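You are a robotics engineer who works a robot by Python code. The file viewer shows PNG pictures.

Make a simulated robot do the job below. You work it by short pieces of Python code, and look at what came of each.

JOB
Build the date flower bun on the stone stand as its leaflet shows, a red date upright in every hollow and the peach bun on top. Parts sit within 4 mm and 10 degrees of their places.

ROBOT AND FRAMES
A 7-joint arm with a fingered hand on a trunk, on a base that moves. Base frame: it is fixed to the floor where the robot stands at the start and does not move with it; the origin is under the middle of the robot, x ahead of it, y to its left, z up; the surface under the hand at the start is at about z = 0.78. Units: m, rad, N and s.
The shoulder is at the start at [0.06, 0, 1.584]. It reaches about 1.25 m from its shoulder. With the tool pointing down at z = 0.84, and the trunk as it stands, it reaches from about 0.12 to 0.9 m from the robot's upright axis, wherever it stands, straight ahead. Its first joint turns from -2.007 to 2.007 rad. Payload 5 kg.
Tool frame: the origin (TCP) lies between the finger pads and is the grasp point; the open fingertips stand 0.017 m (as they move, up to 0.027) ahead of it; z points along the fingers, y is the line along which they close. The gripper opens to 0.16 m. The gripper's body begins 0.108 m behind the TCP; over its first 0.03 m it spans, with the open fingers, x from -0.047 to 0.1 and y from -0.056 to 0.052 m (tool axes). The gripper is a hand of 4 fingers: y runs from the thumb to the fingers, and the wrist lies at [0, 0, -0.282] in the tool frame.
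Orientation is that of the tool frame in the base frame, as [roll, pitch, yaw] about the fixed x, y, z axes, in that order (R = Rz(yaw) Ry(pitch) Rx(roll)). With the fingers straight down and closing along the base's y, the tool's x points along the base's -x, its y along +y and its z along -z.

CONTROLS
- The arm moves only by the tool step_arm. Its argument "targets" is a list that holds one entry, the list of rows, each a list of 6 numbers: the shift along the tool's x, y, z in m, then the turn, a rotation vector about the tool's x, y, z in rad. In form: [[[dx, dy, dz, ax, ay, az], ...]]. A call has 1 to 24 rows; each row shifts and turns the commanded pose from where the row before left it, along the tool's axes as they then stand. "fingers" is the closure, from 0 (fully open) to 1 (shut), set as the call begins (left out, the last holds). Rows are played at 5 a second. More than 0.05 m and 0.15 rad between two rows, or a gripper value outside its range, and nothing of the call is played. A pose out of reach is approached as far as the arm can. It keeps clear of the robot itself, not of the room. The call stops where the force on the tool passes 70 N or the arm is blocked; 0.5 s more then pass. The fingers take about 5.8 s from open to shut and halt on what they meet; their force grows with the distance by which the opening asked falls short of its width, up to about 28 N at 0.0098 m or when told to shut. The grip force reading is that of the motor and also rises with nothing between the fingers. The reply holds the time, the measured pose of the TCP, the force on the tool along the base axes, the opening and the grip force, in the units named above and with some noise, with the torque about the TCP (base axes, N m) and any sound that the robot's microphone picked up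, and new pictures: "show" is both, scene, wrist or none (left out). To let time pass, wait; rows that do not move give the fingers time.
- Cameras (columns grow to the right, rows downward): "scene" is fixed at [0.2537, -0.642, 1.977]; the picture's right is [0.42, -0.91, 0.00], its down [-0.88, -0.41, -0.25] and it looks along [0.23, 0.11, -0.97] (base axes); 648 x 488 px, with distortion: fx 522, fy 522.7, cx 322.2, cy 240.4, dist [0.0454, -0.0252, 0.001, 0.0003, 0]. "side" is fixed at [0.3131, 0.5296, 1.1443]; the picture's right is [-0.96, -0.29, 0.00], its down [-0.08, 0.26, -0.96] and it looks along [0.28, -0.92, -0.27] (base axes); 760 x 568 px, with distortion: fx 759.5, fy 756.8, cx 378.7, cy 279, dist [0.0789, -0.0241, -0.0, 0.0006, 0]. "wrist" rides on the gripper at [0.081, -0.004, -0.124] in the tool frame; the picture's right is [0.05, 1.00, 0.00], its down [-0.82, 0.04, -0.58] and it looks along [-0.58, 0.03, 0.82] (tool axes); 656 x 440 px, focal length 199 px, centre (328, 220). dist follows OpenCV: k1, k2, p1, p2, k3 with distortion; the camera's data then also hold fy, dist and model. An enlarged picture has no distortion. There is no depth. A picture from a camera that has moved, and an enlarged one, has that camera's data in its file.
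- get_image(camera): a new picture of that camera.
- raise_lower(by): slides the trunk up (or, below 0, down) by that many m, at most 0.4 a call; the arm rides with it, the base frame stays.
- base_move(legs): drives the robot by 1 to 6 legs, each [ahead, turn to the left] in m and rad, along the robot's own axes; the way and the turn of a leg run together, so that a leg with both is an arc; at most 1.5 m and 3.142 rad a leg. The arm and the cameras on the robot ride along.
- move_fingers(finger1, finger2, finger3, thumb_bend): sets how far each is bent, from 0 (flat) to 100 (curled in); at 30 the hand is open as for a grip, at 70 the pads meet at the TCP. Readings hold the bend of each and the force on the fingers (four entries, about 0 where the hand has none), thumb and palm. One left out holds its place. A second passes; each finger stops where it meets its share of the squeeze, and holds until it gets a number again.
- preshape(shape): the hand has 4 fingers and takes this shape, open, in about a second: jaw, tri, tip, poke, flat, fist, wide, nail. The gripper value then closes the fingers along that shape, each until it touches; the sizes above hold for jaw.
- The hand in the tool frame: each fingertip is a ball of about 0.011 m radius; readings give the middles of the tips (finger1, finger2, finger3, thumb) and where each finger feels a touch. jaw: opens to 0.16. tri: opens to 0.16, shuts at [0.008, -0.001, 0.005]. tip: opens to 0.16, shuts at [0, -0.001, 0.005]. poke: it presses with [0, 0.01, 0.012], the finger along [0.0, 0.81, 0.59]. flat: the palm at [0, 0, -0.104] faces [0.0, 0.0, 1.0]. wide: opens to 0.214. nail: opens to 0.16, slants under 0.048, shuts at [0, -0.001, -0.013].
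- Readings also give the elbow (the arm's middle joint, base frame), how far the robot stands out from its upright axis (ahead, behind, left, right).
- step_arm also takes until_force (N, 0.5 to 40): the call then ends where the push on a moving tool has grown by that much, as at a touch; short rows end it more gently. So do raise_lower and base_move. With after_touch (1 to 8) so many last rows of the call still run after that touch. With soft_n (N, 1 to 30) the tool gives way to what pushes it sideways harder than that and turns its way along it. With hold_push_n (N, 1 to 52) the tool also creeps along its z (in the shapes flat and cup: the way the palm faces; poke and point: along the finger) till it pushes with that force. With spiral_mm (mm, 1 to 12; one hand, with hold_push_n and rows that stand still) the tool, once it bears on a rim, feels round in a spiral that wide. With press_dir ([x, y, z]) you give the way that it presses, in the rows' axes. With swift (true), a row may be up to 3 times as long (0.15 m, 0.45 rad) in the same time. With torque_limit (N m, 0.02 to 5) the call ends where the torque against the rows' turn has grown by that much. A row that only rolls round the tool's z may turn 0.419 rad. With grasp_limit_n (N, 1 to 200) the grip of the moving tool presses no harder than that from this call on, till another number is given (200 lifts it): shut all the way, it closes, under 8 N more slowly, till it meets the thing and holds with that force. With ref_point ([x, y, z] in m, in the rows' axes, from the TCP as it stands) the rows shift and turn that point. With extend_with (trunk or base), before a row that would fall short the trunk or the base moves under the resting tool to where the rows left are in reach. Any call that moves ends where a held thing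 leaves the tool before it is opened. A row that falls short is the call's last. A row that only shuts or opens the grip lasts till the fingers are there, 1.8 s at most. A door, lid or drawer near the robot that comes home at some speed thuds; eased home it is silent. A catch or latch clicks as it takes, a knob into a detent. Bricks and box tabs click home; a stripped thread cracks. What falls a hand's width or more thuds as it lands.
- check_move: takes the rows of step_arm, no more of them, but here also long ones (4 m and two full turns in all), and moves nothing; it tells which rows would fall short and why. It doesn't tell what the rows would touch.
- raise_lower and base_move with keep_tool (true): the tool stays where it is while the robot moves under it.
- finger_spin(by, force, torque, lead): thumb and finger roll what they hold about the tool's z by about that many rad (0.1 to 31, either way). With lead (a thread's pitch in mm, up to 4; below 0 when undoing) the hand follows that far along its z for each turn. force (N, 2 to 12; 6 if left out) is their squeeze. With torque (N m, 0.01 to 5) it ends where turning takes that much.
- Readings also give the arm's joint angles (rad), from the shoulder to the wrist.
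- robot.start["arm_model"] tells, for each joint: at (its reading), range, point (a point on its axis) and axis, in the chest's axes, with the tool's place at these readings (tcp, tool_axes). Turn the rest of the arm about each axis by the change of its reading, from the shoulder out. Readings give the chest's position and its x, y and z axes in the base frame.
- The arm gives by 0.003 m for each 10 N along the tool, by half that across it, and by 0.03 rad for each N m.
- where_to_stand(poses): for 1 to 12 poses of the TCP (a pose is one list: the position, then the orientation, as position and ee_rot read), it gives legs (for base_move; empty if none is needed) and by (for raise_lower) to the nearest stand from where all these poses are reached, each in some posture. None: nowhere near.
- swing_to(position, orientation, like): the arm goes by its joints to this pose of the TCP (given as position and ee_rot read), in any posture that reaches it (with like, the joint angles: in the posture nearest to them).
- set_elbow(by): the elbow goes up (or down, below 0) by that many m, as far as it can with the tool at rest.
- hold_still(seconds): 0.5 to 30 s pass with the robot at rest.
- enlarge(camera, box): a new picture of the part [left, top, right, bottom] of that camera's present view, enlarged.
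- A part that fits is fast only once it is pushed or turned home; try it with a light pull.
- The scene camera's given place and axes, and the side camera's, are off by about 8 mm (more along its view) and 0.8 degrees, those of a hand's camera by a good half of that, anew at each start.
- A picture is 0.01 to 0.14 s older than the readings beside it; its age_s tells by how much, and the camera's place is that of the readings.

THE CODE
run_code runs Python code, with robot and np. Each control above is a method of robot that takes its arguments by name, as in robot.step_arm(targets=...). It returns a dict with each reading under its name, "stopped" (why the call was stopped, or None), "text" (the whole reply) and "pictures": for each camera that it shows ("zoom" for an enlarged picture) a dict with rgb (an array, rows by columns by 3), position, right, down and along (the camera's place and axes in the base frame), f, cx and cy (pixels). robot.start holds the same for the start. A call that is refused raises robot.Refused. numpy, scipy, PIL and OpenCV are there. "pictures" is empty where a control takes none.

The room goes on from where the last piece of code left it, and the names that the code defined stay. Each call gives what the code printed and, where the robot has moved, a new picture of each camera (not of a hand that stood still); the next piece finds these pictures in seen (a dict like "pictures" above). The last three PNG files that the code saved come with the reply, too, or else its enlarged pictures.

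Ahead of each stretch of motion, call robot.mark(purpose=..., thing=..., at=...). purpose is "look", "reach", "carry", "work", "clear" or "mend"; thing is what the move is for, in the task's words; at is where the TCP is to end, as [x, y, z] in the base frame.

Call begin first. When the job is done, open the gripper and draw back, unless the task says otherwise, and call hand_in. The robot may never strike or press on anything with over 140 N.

Request:
begin()

```text
The code runs in /workdir/runs/start0.
time_s: 0.0
position: [0.2199, -0.6935, 1.0885]
ee_rot: [3.142, 0.0, -3.141]
wrist_force: [-0.3, 0.0, 0.0]
wrist_torque: [-0.02, 0.01, -0.01]
finger_gap: 0.1601
grip_force: 0.1
shape: jaw
bend: [30.0, 30.0, 30.0, 30.0]
finger forces: [0.0, 0.0, 0.0, 0.0, 0.0, 0.0]
fingertips: [[0.0296, 0.0899, 0.0071], [0.0007, 0.0898, 0.0073], [-0.03, 0.0901, 0.0072], [0.0003, -0.0927, 0.0036]]
joint angles: [1.752, 1.236, 0.597, 1.562, -1.007, 0.679, -2.217]
elbow: [-0.0038, -0.4807, 1.7172]
trunk travel left (down, up): [-0.939, 0.051]
robot x, y, heading: [-0.0008, 0.0016, -0.002]
stands out: [0.31, 0.31, 0.35, 0.802]
chest position: [-0.0003, -0.0005, 1.5845]
chest axes: [[1.0, 0.0, 0.0], [0.0, 1.0, 0.0003], [0.0, -0.0003, 1.0]]
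at 0 s; pictures: scene, wrist, side
```

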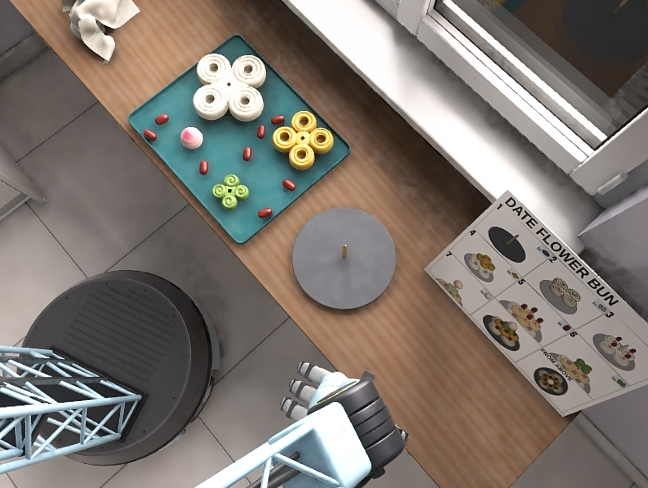

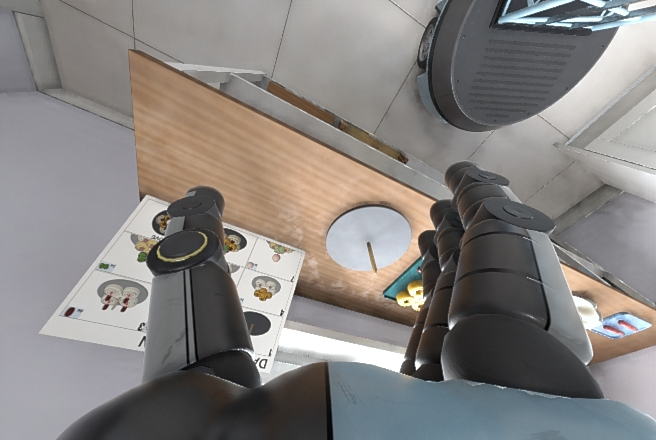

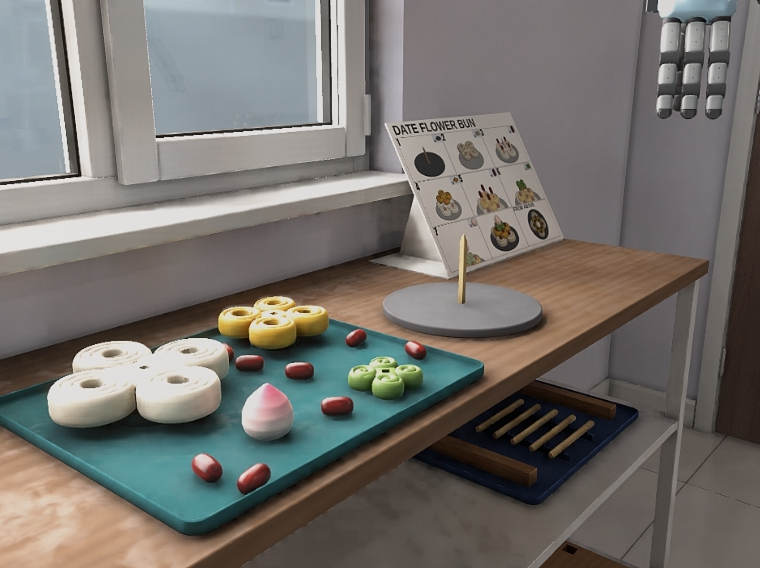

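```python
print(robot.start.keys())
print(robot.start['arm_model'])
r=robot.enlarge(camera='scene', box=[420,180,648,420])
print(r['text']); print({k:(v if k!='rgb' else v.shape) for k,v in r['pictures']['zoom'].items()})
r=robot.enlarge(camera='side', box=[375,105,575,280])
r=robot.enlarge(camera='scene', box=[120,25,360,250])
```

```text
dict_keys(['stopped', 'text', 'time_s', 'position', 'ee_rot', 'wrist_force', 'wrist_torque', 'finger_gap', 'grip_force', 'shape', 'bend', 'finger forces', 'fingertips', 'joint angles', 'elbow', 'trunk travel left (down, up)', 'robot x, y, heading', 'stands out', 'chest position', 'chest axes', 'pictures', 'arm_model'])
{'at': [1.75318, 1.23499, 0.59638, 1.56155, -1.00671, 0.67911, -2.21657], 'range': [[-1.95477, 1.95477], [-0.31416, 2.70526], [-2.56563, 2.56563], [0.03491, 2.56563], [-2.86234, 2.86234], [-2.00713, 2.00713], [-3.00197, 3.00197]], 'point': [[0.06, 0.0004, -0.0999], [0.06, 0.0004, 0.0001], [0.0344, -0.1386, 0.0495], [-0.0037, -0.479, 0.1309], [0.0626, -0.5748, 0.0308], [0.2197, -0.6935, -0.213], [0.2196, -0.6936, -0.283]], 'axis': [[0.0, -0.0003, -1.0], [0.9834, -0.1813, 0.0], [-0.1712, -0.9284, 0.3298], [0.8472, 0.0321, 0.5303], [0.5013, -0.3787, -0.778], [0.6015, 0.7989, -0.0012], [-0.0006, -0.0011, -1.0]], 'slides': [False, False, False, False, False, False, False], 'tcp': [0.2195, -0.6938, -0.4947], 'tool_axes': [[-1.0, -0.0004, 0.0006], [-0.0004, 1.0, -0.0011], [-0.0006, -0.0011, -1.0]]}
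2.05 times; it has an f, cx and cy of its own
{'position': array([ 0.2537, -0.642 ,  1.977 ]), 'right': array([ 0.4205, -0.9073,  0.    ]), 'down': array([-0.8774, -0.4066, -0.2547]), 'along': array([ 0.2311,  0.1071, -0.967 ]), 'f': 1068.3, 'cx': -22.8, 'cy': 123.1, 'age_s': 0.093, 'rgb': (488, 648, 3)}
at 0 s; pictures: 002_zoom.png, 003_zoom.png, 004_zoom.png
```

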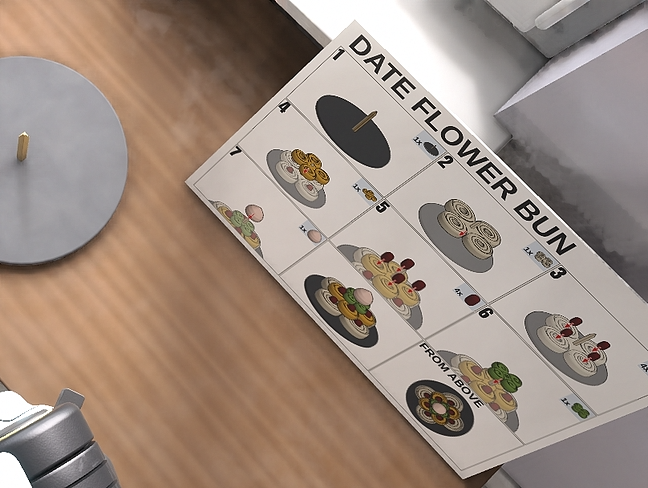

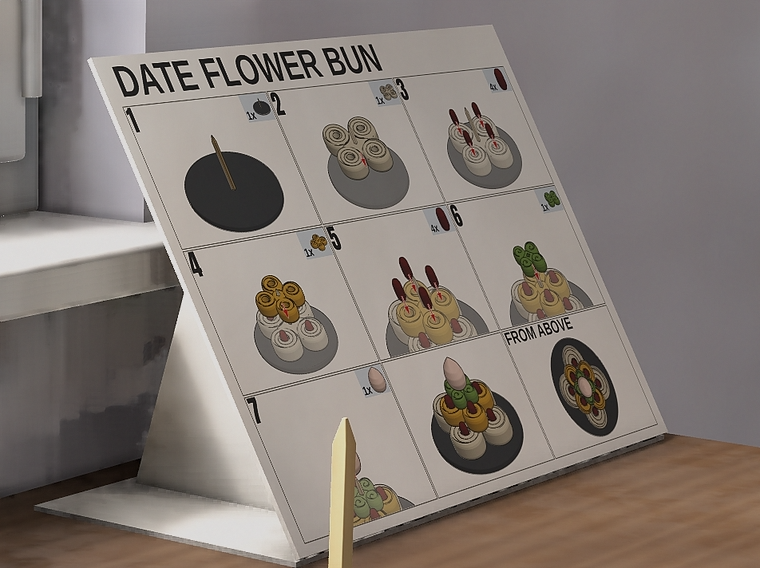

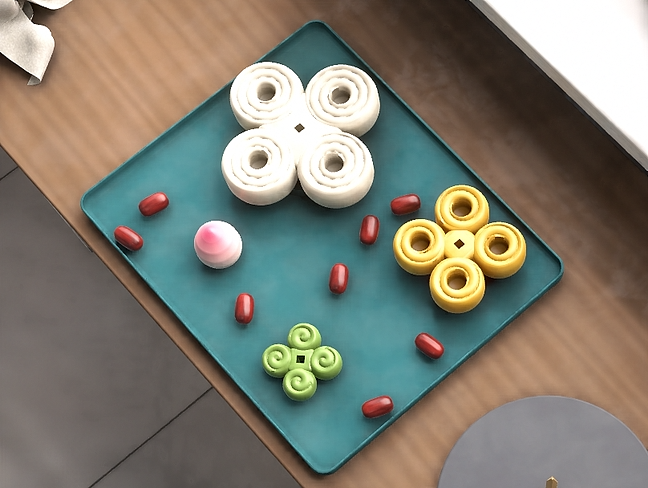

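```python
from PIL import Image
import cv2
def zoom(cam,cx,cy,w):
    W,H={'scene':(648,488),'side':(760,568),'wrist':(656,440)}[cam]
    h=w*H/W
    r=robot.enlarge(camera=cam, box=[cx-w/2,cy-h/2,cx+w/2,cy+h/2])
    return r['pictures']['zoom']
def save(name,rgb,s=1):
    im=Image.fromarray(np.asarray(rgb).astype(np.uint8))
    if s!=1: im=im.resize((int(im.width*s),int(im.height*s)),Image.LANCZOS)
    im.save(name)
z1=zoom('scene',545,370,90); z2=zoom('scene',505,325,90); z3=zoom('side',520,228,100)
save('a.png',z1['rgb'],1.6);save('b.png',z2['rgb'],1.6);save('c.png',z3['rgb'],1.6)
```

```text
at 0 s; pictures: a.png, b.png, c.png
```

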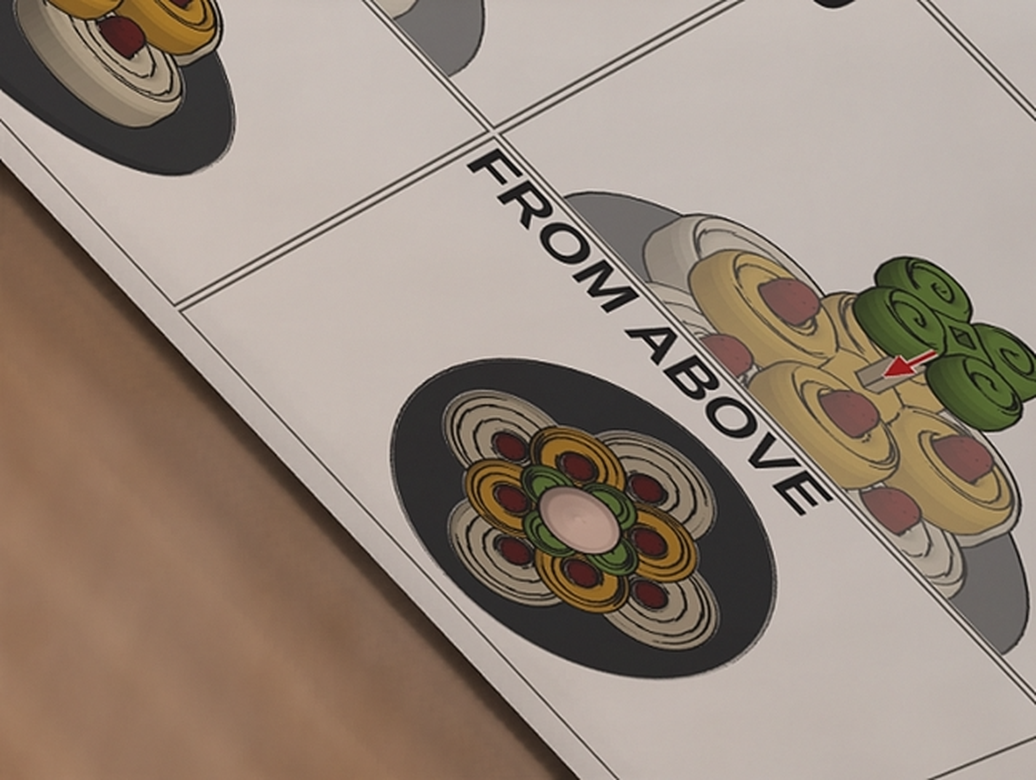

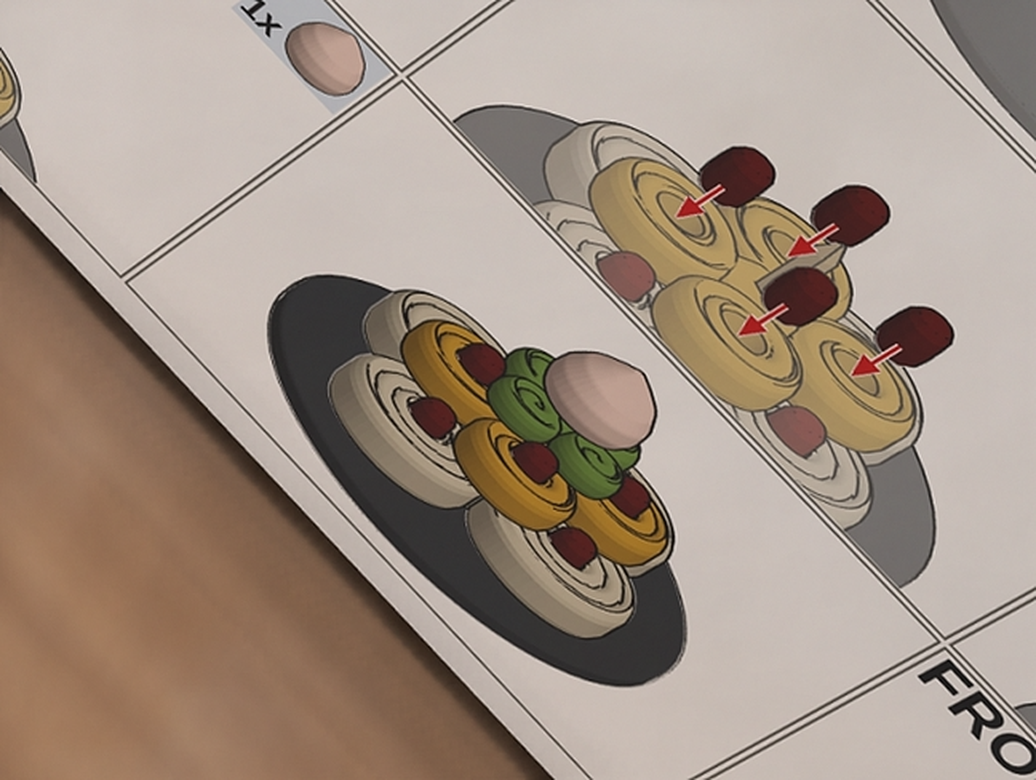

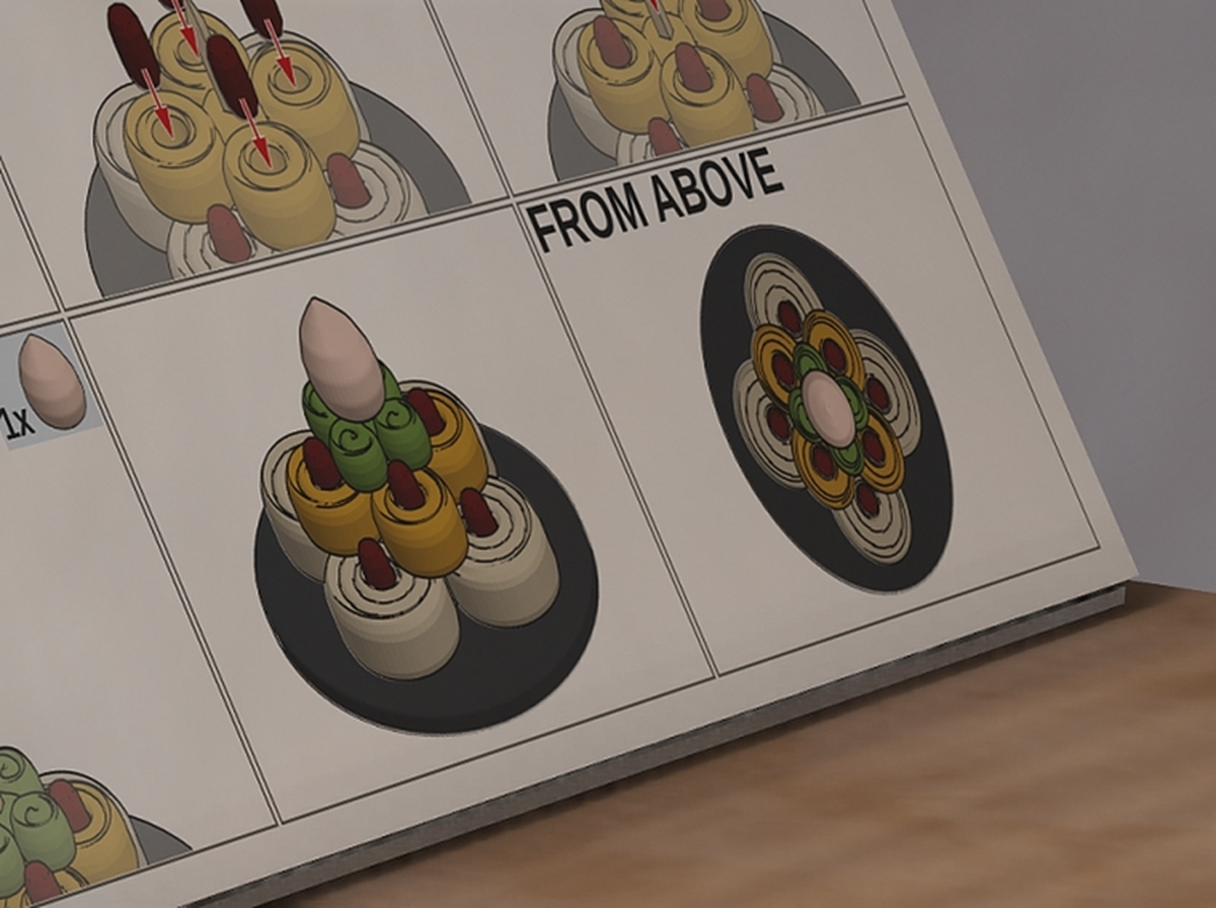

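```python
zw=zoom('scene',230,87,108); zy=zoom('scene',302,140,108); zg=zoom('scene',230,190,108)
save('a.png',zw['rgb'],1.6);save('b.png',zy['rgb'],1.6);save('c.png',zg['rgb'],1.6)
for z in (zw,zy,zg): print({k:v for k,v in z.items() if k!='rgb'})
```

```text
{'position': array([ 0.2537, -0.642 ,  1.977 ]), 'right': array([ 0.4205, -0.9073,  0.    ]), 'down': array([-0.8774, -0.4066, -0.2547]), 'along': array([ 0.2311,  0.1071, -0.967 ]), 'f': 3147.0, 'cx': 877.3, 'cy': 1163.1, 'age_s': 0.093}
{'position': array([ 0.2537, -0.642 ,  1.977 ]), 'right': array([ 0.4205, -0.9073,  0.    ]), 'down': array([-0.8774, -0.4066, -0.2547]), 'along': array([ 0.2311,  0.1071, -0.967 ]), 'f': 3135.2, 'cx': 445.2, 'cy': 844.7, 'age_s': 0.093}
{'position': array([ 0.2537, -0.642 ,  1.977 ]), 'right': array([ 0.4205, -0.9073,  0.    ]), 'down': array([-0.8774, -0.4066, -0.2547]), 'along': array([ 0.2311,  0.1071, -0.967 ]), 'f': 3134.5, 'cx': 876.1, 'cy': 545.5, 'age_s': 0.093}
at 0 s; pictures: a.png, b.png, c.png
```

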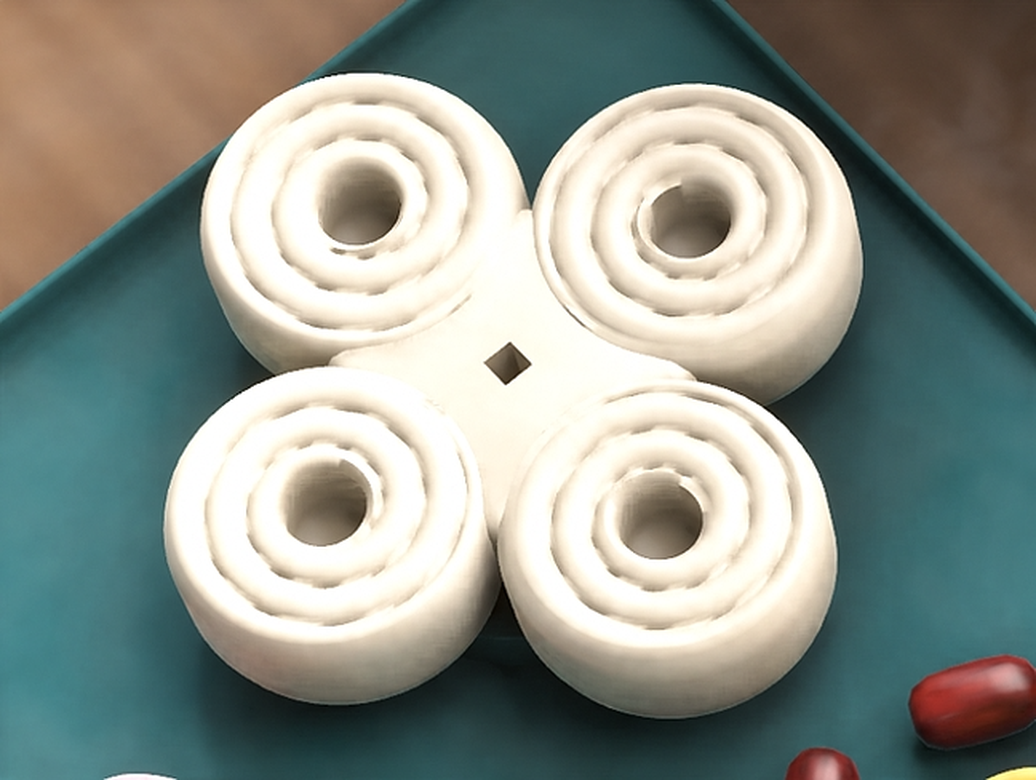

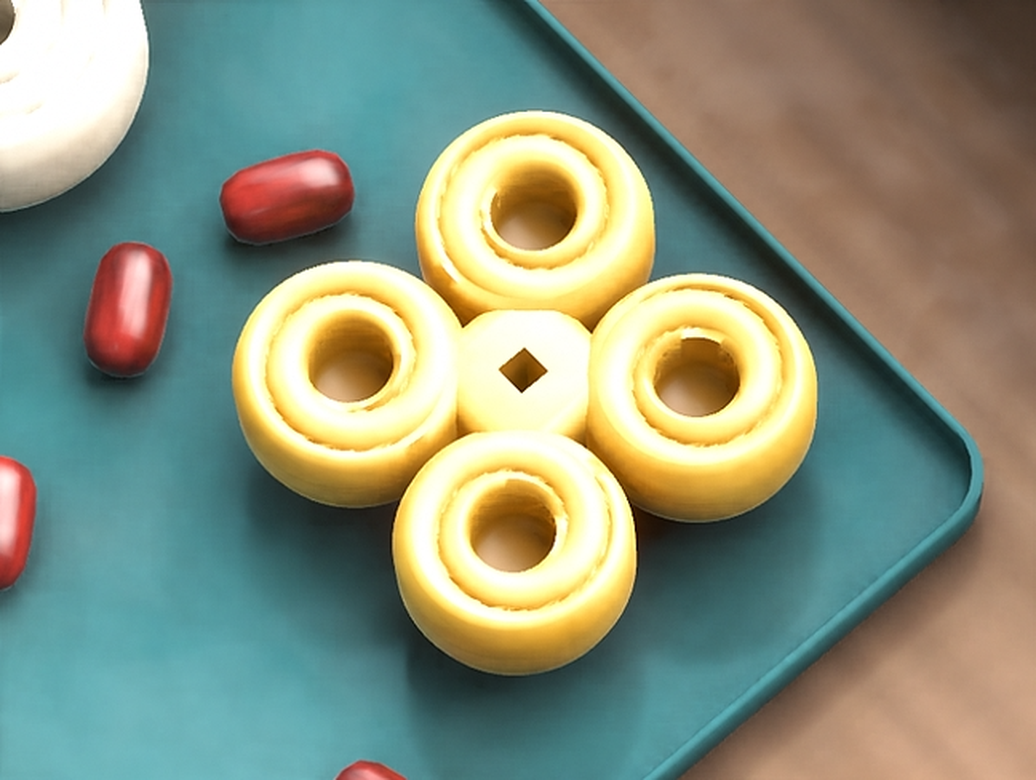

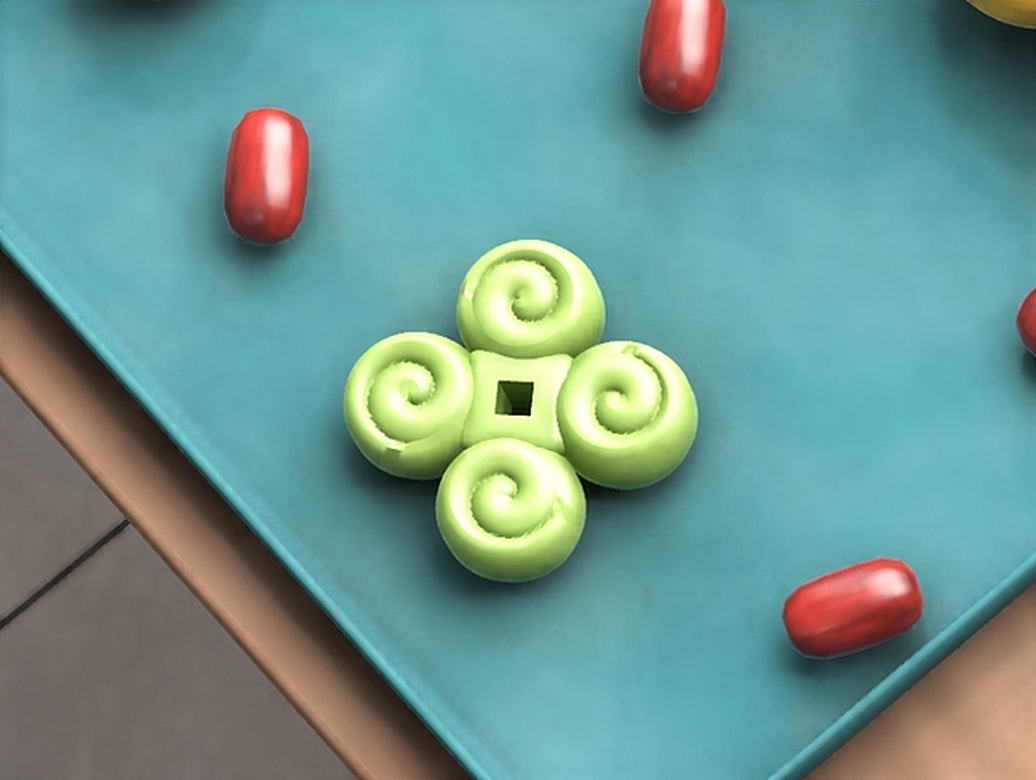

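```python
zs=zoom('scene',344,255,60); zs2=zoom('side',463,270,125); zs3=zoom('wrist',370,250,110)
save('a.png',zs['rgb'],1.6);save('b.png',zs2['rgb'],1.6);save('c.png',zs3['rgb'],1.6)
for z in (zs,zs2,zs3): print({k:v for k,v in z.items() if k!='rgb'})
```

```text
{'position': array([ 0.2537, -0.642 ,  1.977 ]), 'right': array([ 0.4205, -0.9073,  0.    ]), 'down': array([-0.8774, -0.4066, -0.2547]), 'along': array([ 0.2311,  0.1071, -0.967 ]), 'f': 5633.1, 'cx': 88.8, 'cy': 86.6, 'age_s': 0.093}
{'position': array([0.3131, 0.5296, 1.1443]), 'right': array([-0.9576, -0.2881,  0.    ]), 'down': array([-0.0772,  0.2565, -0.9634]), 'along': array([ 0.2776, -0.9226, -0.2679]), 'f': 4608.4, 'cx': -130.2, 'cy': 338.9, 'age_s': 0.094}
{'position': array([ 0.1384, -0.6989,  1.2138]), 'right': array([-0.0521,  0.9986, -0.0025]), 'down': array([0.8158, 0.044 , 0.5767]), 'along': array([ 0.576 ,  0.0281, -0.8169]), 'f': 1185.5, 'cx': 77.6, 'cy': 41.1, 'age_s': 0.114}
at 0 s; pictures: a.png, b.png, c.png
```

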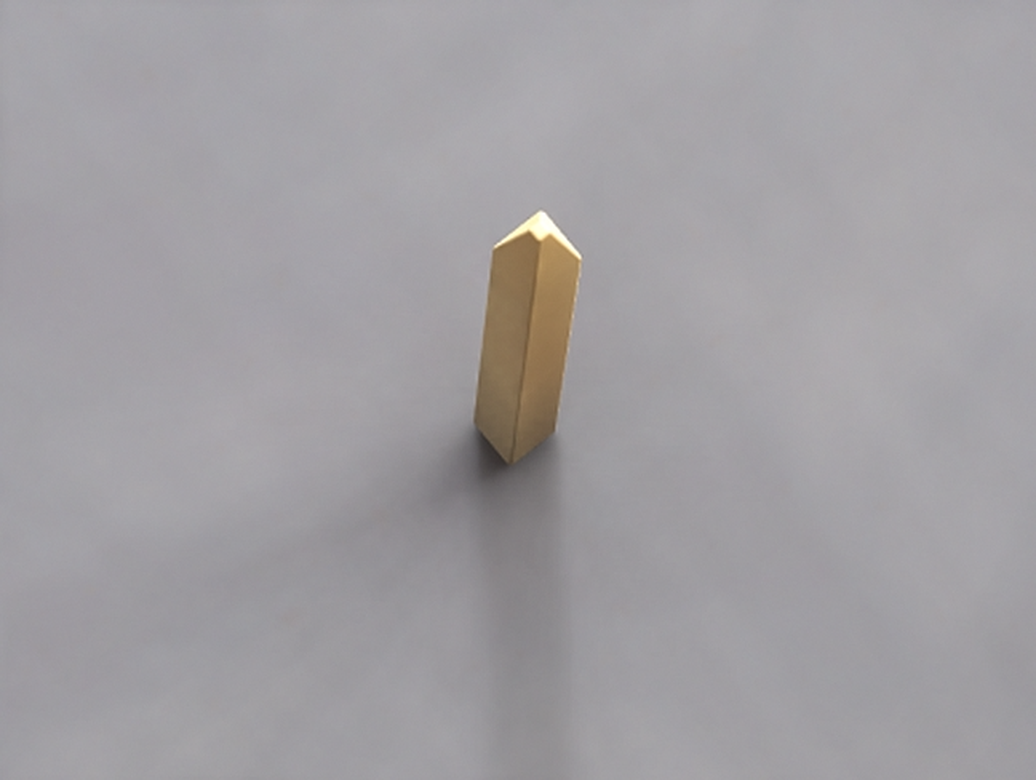

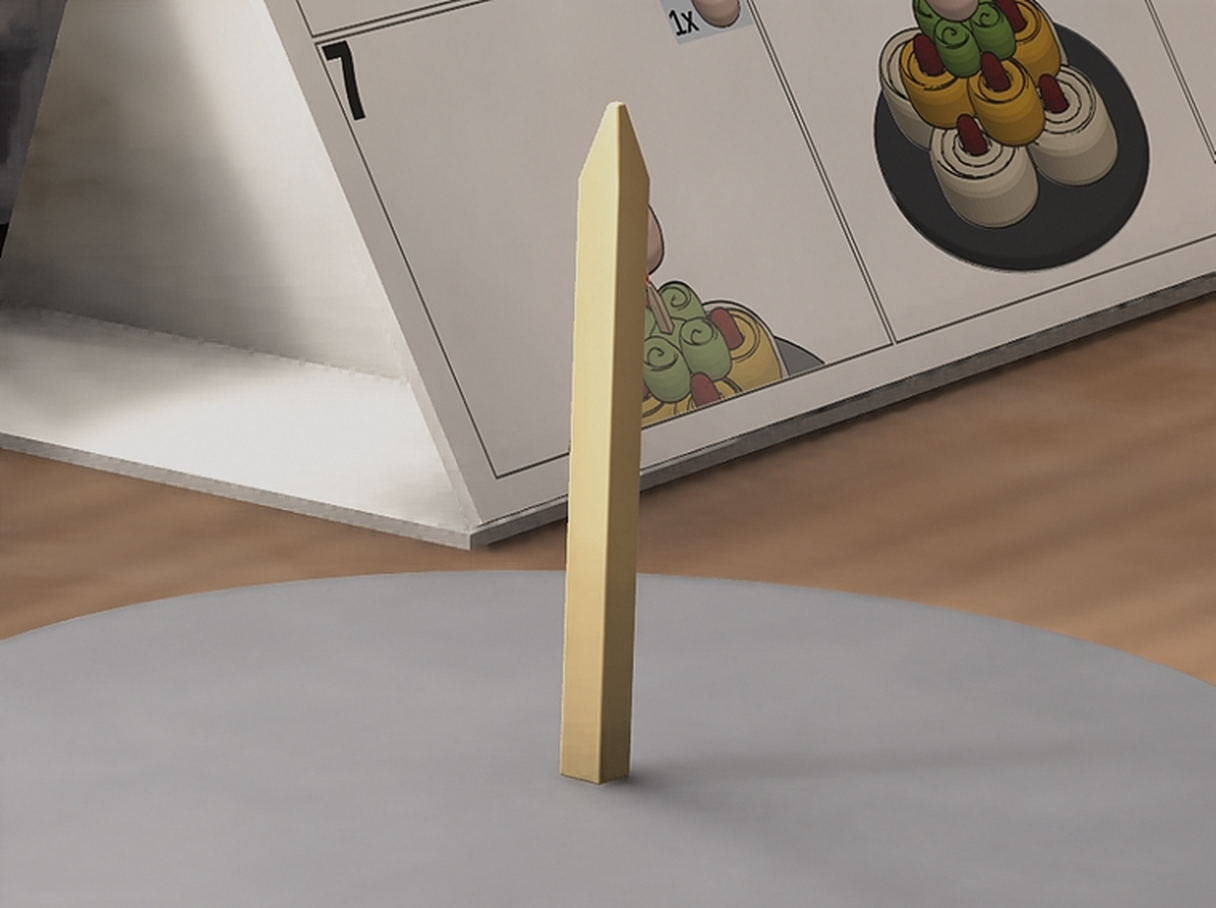

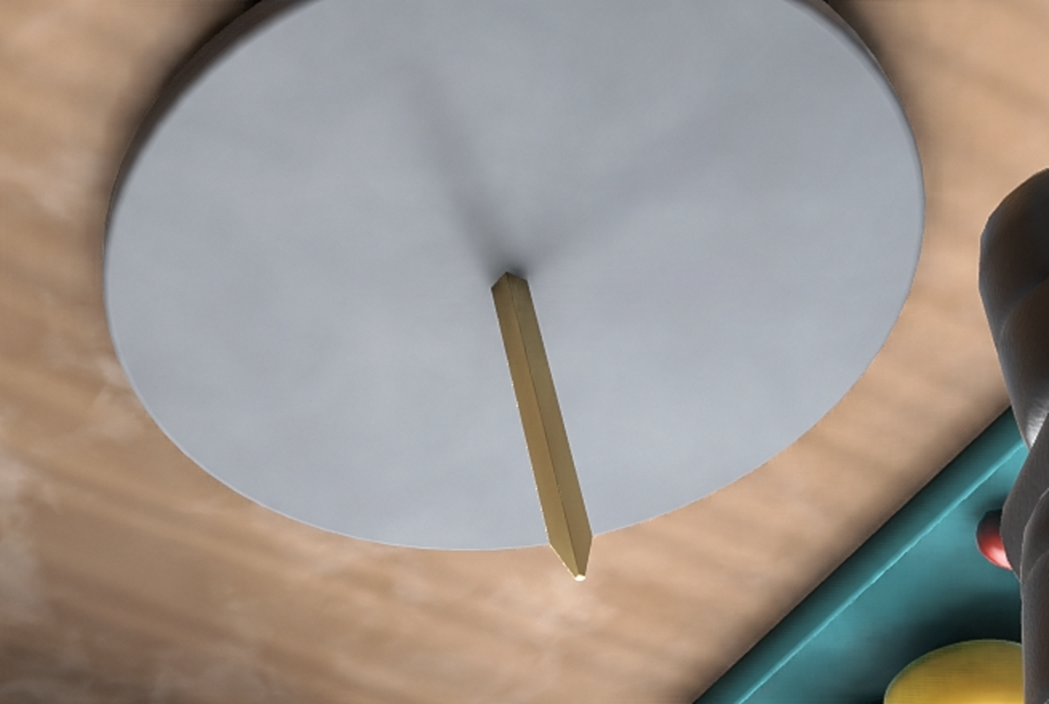

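```python
s1=zoom('side',140,385,200); s2=zoom('side',290,345,170); s3=zoom('side',370,375,140)
save('a.png',s1['rgb'],1.6);save('b.png',s2['rgb'],1.6);save('c.png',s3['rgb'],1.6)
```

```text
at 0 s; pictures: a.png, b.png, c.png
```

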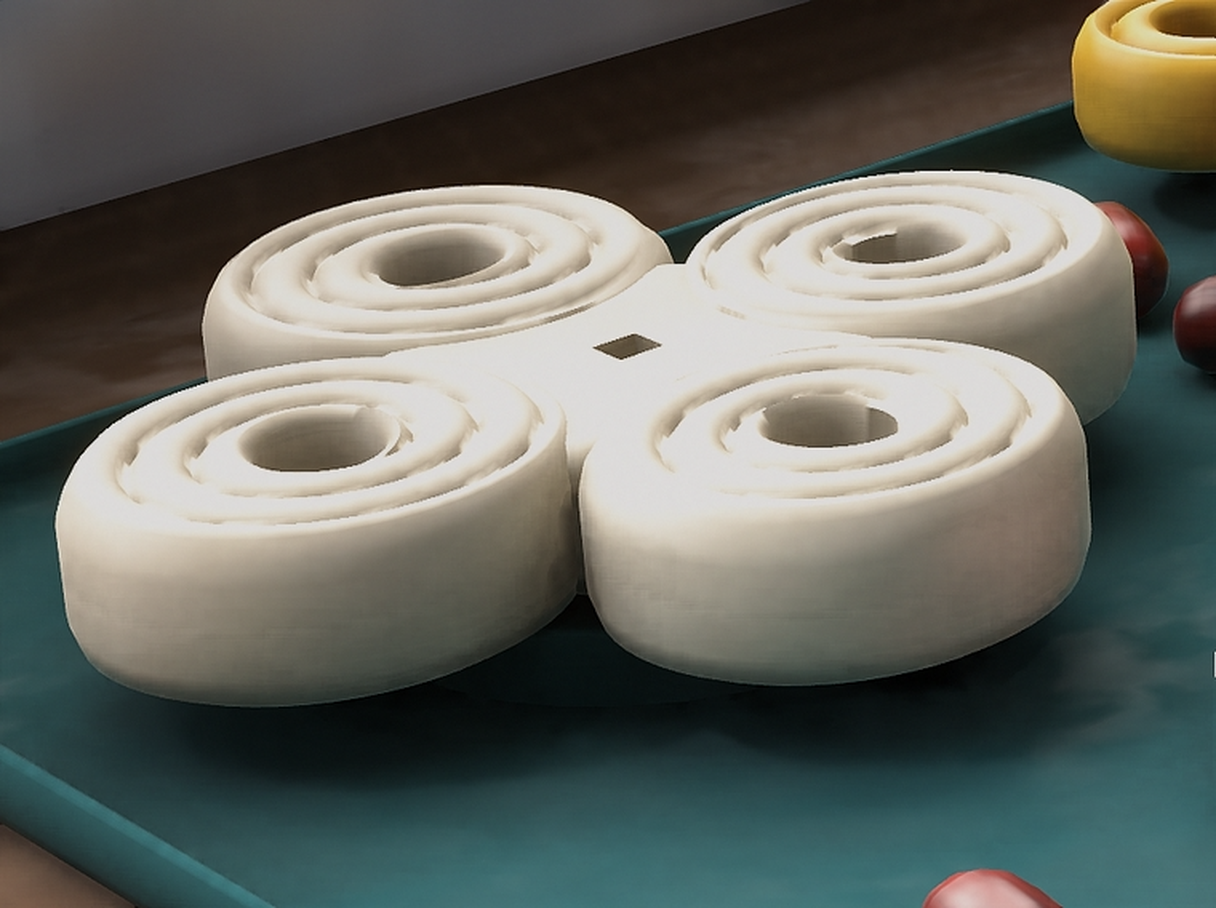

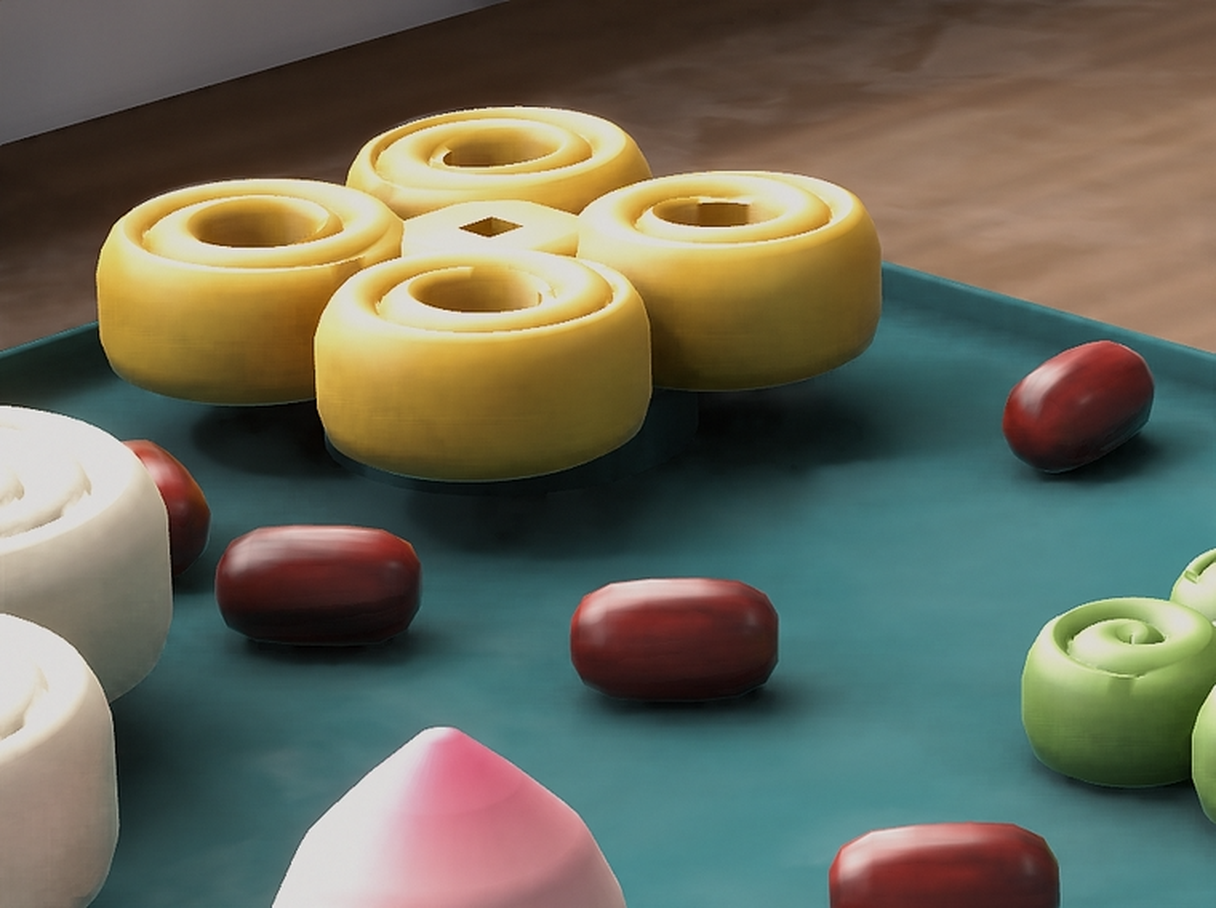

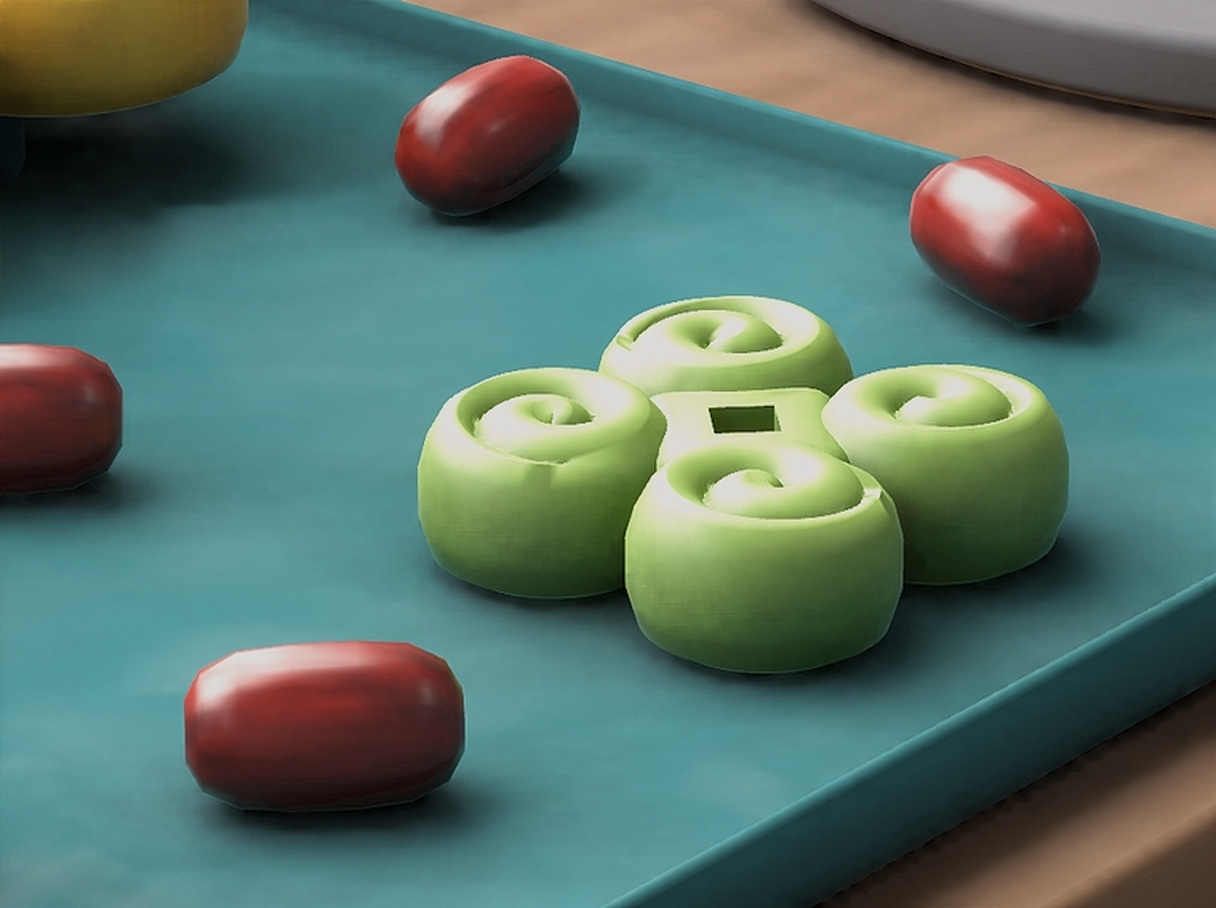

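```python
s4=zoom('side',250,440,160); l1=zoom('side',470,160,125); l2=zoom('scene',480,265,108)
save('a.png',s4['rgb'],1.6);save('b.png',l1['rgb'],1.6);save('c.png',l2['rgb'],1.6)
```

```text
at 0 s; pictures: a.png, b.png, c.png
```

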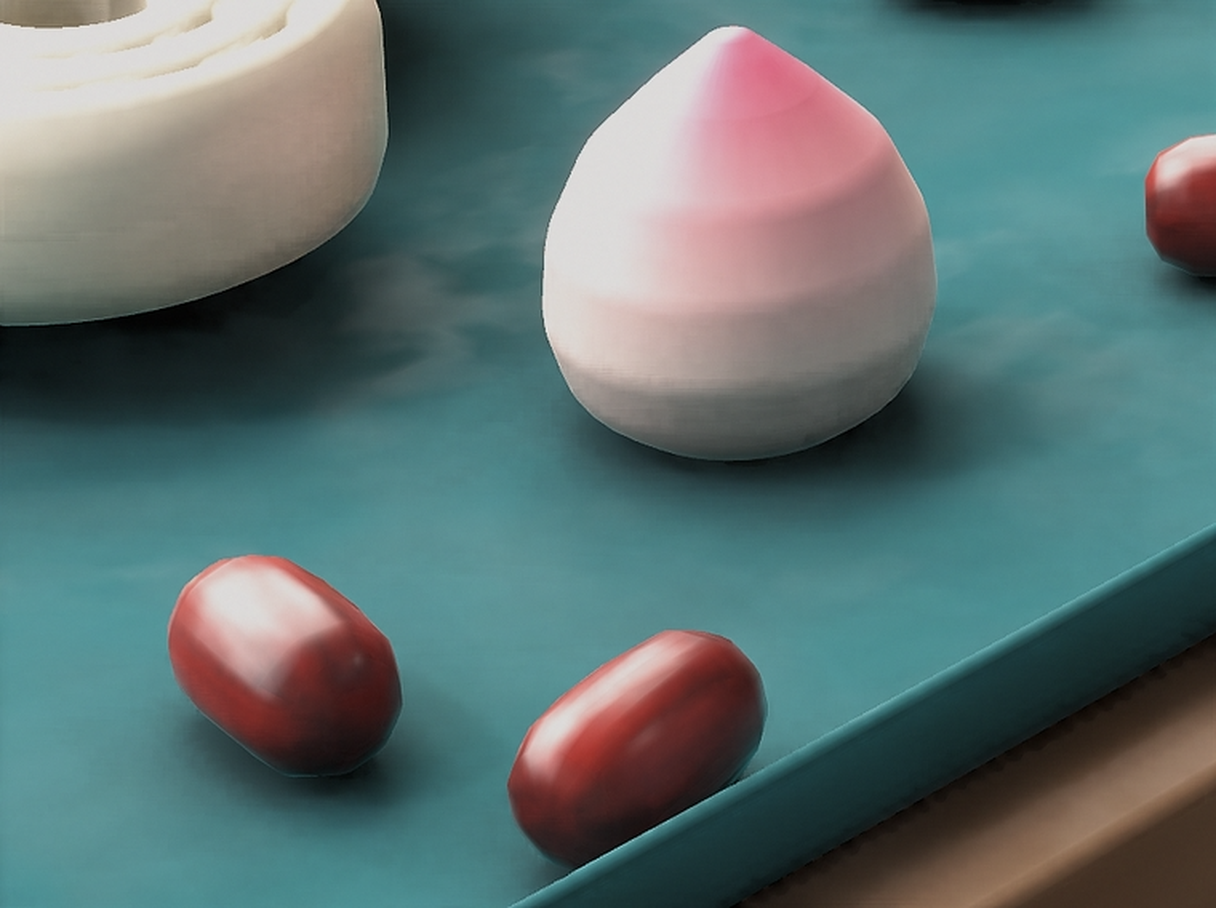

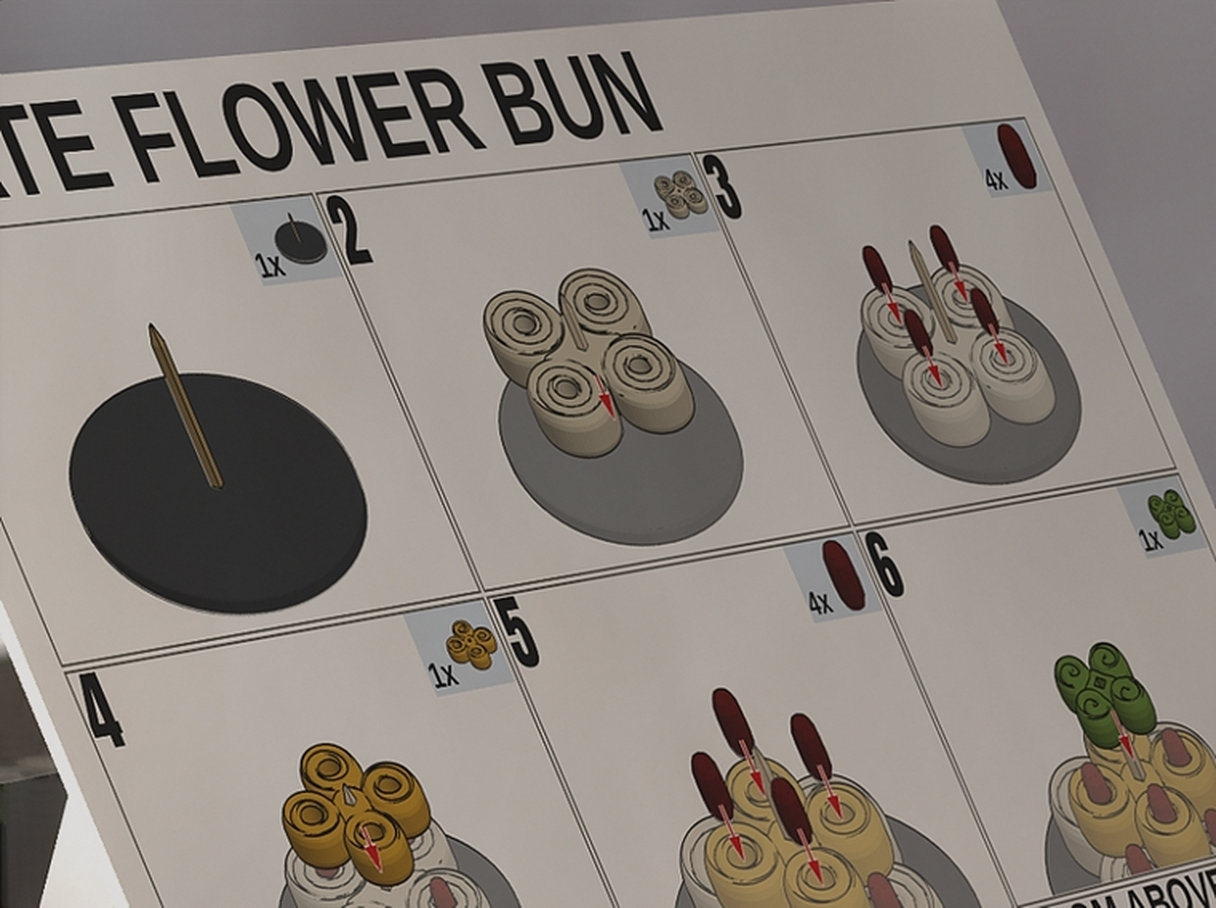

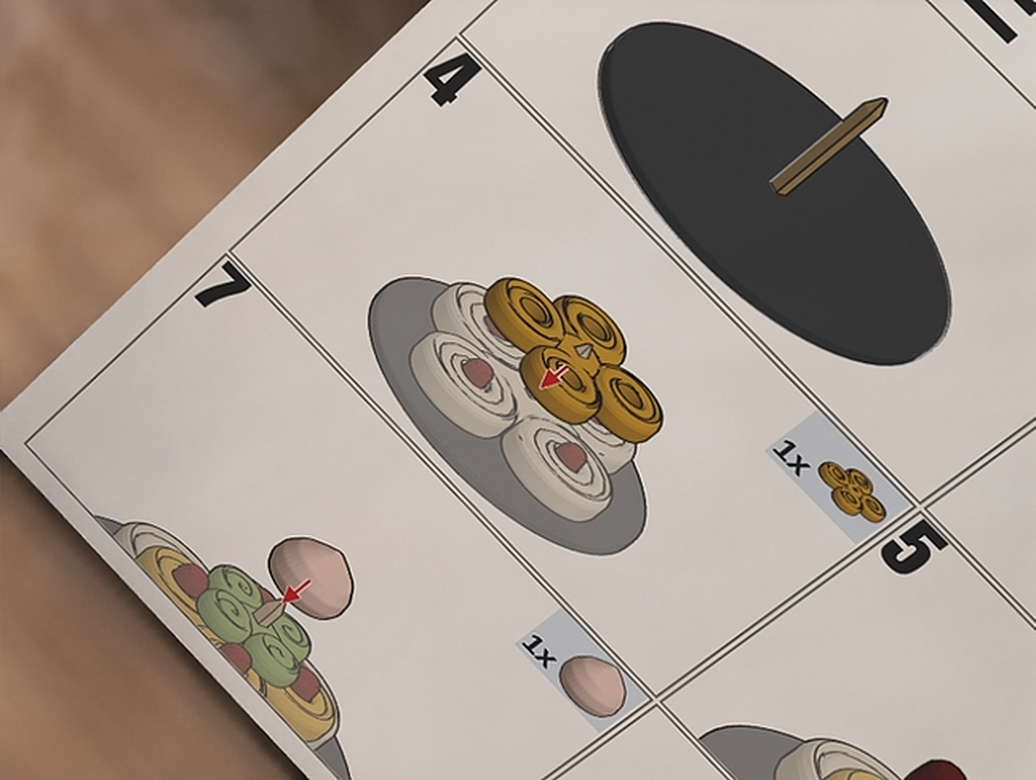

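```python
from scipy.spatial.transform import Rotation as Rot
from scipy.optimize import least_squares
np.set_printoptions(precision=4,suppress=True,linewidth=150)
def U(u,v,s=1.6): return ((u+0.5)/s-0.5,(v+0.5)/s-0.5)
def camR(p):
    M=np.array([p['right'],p['down'],p['along']],float).T
    u,_,vt=np.linalg.svd(M); return u@vt
def nrm(p,uv): return np.array([(uv[0]-p['cx'])/p['f'],(uv[1]-p['cy'])/p.get('fy',p['f'])])
def ray0(p,uv):
    d=camR(p)@np.r_[nrm(p,uv),1]; return np.array(p['position'],float),d/np.linalg.norm(d)
def tri(rays):
    A=np.zeros((3,3));b=np.zeros(3)
    for o,d in rays:
        P=np.eye(3)-np.outer(d,d);A+=P;b+=P@o
    x=np.linalg.solve(A,b)
    return x,np.array([np.linalg.norm(np.cross(x-o,d)) for o,d in rays])
print('tip',tri([ray0(zs,U(541,232)),ray0(zs2,U(617,103)),ray0(zs3,U(580,578))]))
print('base',tri([ray0(zs,U(515,426.5)),ray0(zs2,U(595,775)),ray0(zs3,U(509.5,285))]))
print('white',tri([ray0(zw,U(508,363)),ray0(s1,U(627,346))]))
print('yellow',tri([ray0(zy,U(523,370)),ray0(s2,U(491,227))]))
print('green',tri([ray0(zg,U(514,398)),ray0(s3,U(744,419))]))
for c,p in robot.start['pictures'].items(): print(c,{k:v for k,v in p.items() if k!='rgb'})
h1=zoom('side',690,65,170); h2=zoom('scene',320,395,108); zp=zoom('scene',175,135,108)
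save('a.png',h1['rgb'],1.6);save('b.png',h2['rgb'],1.6);save('c.png',zp['rgb'],1.6)
```

```text
tip (array([ 0.5136, -0.5699,  0.9036]), array([0.0068, 0.0029, 0.0063]))
base (array([ 0.5138, -0.5704,  0.7954]), array([0.0076, 0.0027, 0.0071]))
white (array([ 0.787 , -0.1425,  0.8291]), array([0.0041, 0.0041]))
yellow (array([ 0.7349, -0.3661,  0.8257]), array([0.0043, 0.0043]))
green (array([ 0.5473, -0.2623,  0.8047]), array([0.0044, 0.0044]))
scene {'position': array([ 0.2537, -0.642 ,  1.977 ]), 'right': array([ 0.4205, -0.9073,  0.    ]), 'down': array([-0.8774, -0.4066, -0.2547]), 'along': array([ 0.2311,  0.1071, -0.967 ]), 'f': 522.0, 'cx': 322.2, 'cy': 240.4, 'fy': 522.7, 'dist': array([ 0.0454, -0.0252,  0.001 ,  0.0003,  0.    ]), 'model': 'radial', 'age_s': 0.093}
wrist {'position': array([ 0.1384, -0.6989,  1.2138]), 'right': array([-0.0521,  0.9986, -0.0025]), 'down': array([0.8158, 0.044 , 0.5767]), 'along': array([ 0.576 ,  0.0281, -0.8169]), 'f': 198.8, 'cx': 328.0, 'cy': 220.0, 'age_s': 0.114}
side {'position': array([0.3131, 0.5296, 1.1443]), 'right': array([-0.9576, -0.2881,  0.    ]), 'down': array([-0.0772,  0.2565, -0.9634]), 'along': array([ 0.2776, -0.9226, -0.2679]), 'f': 759.5, 'cx': 378.7, 'cy': 279.0, 'fy': 756.8, 'dist': array([ 0.0789, -0.0241, -0.    ,  0.0006,  0.    ]), 'model': 'radial', 'age_s': 0.094}
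Traceback (most recent call last):
  File "code7", line 24, in <module>
    h1=zoom('side',690,65,170); h2=zoom('scene',320,395,108); zp=zoom('scene',175,135,108)
  File "code2", line 7, in zoom
    r=robot.enlarge(camera=cam, box=[cx-w/2,cy-h/2,cx+w/2,cy+h/2])
Refused: 775.0 is not a number from 0 to 760
at 0 s; pictures: none, as the robot has not moved
```

```python
def zoom(cam,cx,cy,w):
    W,H={'scene':(648,488),'side':(760,568),'wrist':(656,440)}[cam]
    h=w*H/W
    cx=min(max(cx,w/2+.01),W-w/2-.01); cy=min(max(cy,h/2+.01),H-h/2-.01)
    r=robot.enlarge(camera=cam, box=[float(cx-w/2),float(cy-h/2),float(cx+w/2),float(cy+h/2)])
    p=r['pictures']['zoom']; p['cam']=cam
    return p
for p in (zw,zy,zg,zs,l2,z1,z2): p['cam']='scene'
for p in (zs2,s1,s2,s3,s4,l1,z3): p['cam']='side'
zs3['cam']='wrist'
h1=zoom('side',690,65,170); h2=zoom('scene',320,395,108); zp=zoom('scene',175,135,108)
save('a.png',h1['rgb'],1.6);save('b.png',h2['rgb'],1.6);save('c.png',zp['rgb'],1.6)
r=robot.enlarge(camera='wrist',box=[0,0,656,440]); print(r.keys(), r['text'])
r=robot.get_image(camera='wrist'); print(r.keys(), r['text'])
```

```text
dict_keys(['stopped', 'text', '1.00 times; it has an f, cx and cy of its own', 'pictures']) 1.00 times; it has an f, cx and cy of its own
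dict_keys(['stopped', 'text', 'taken', 'pictures']) taken
at 0 s; pictures: a.png, b.png, c.png
```

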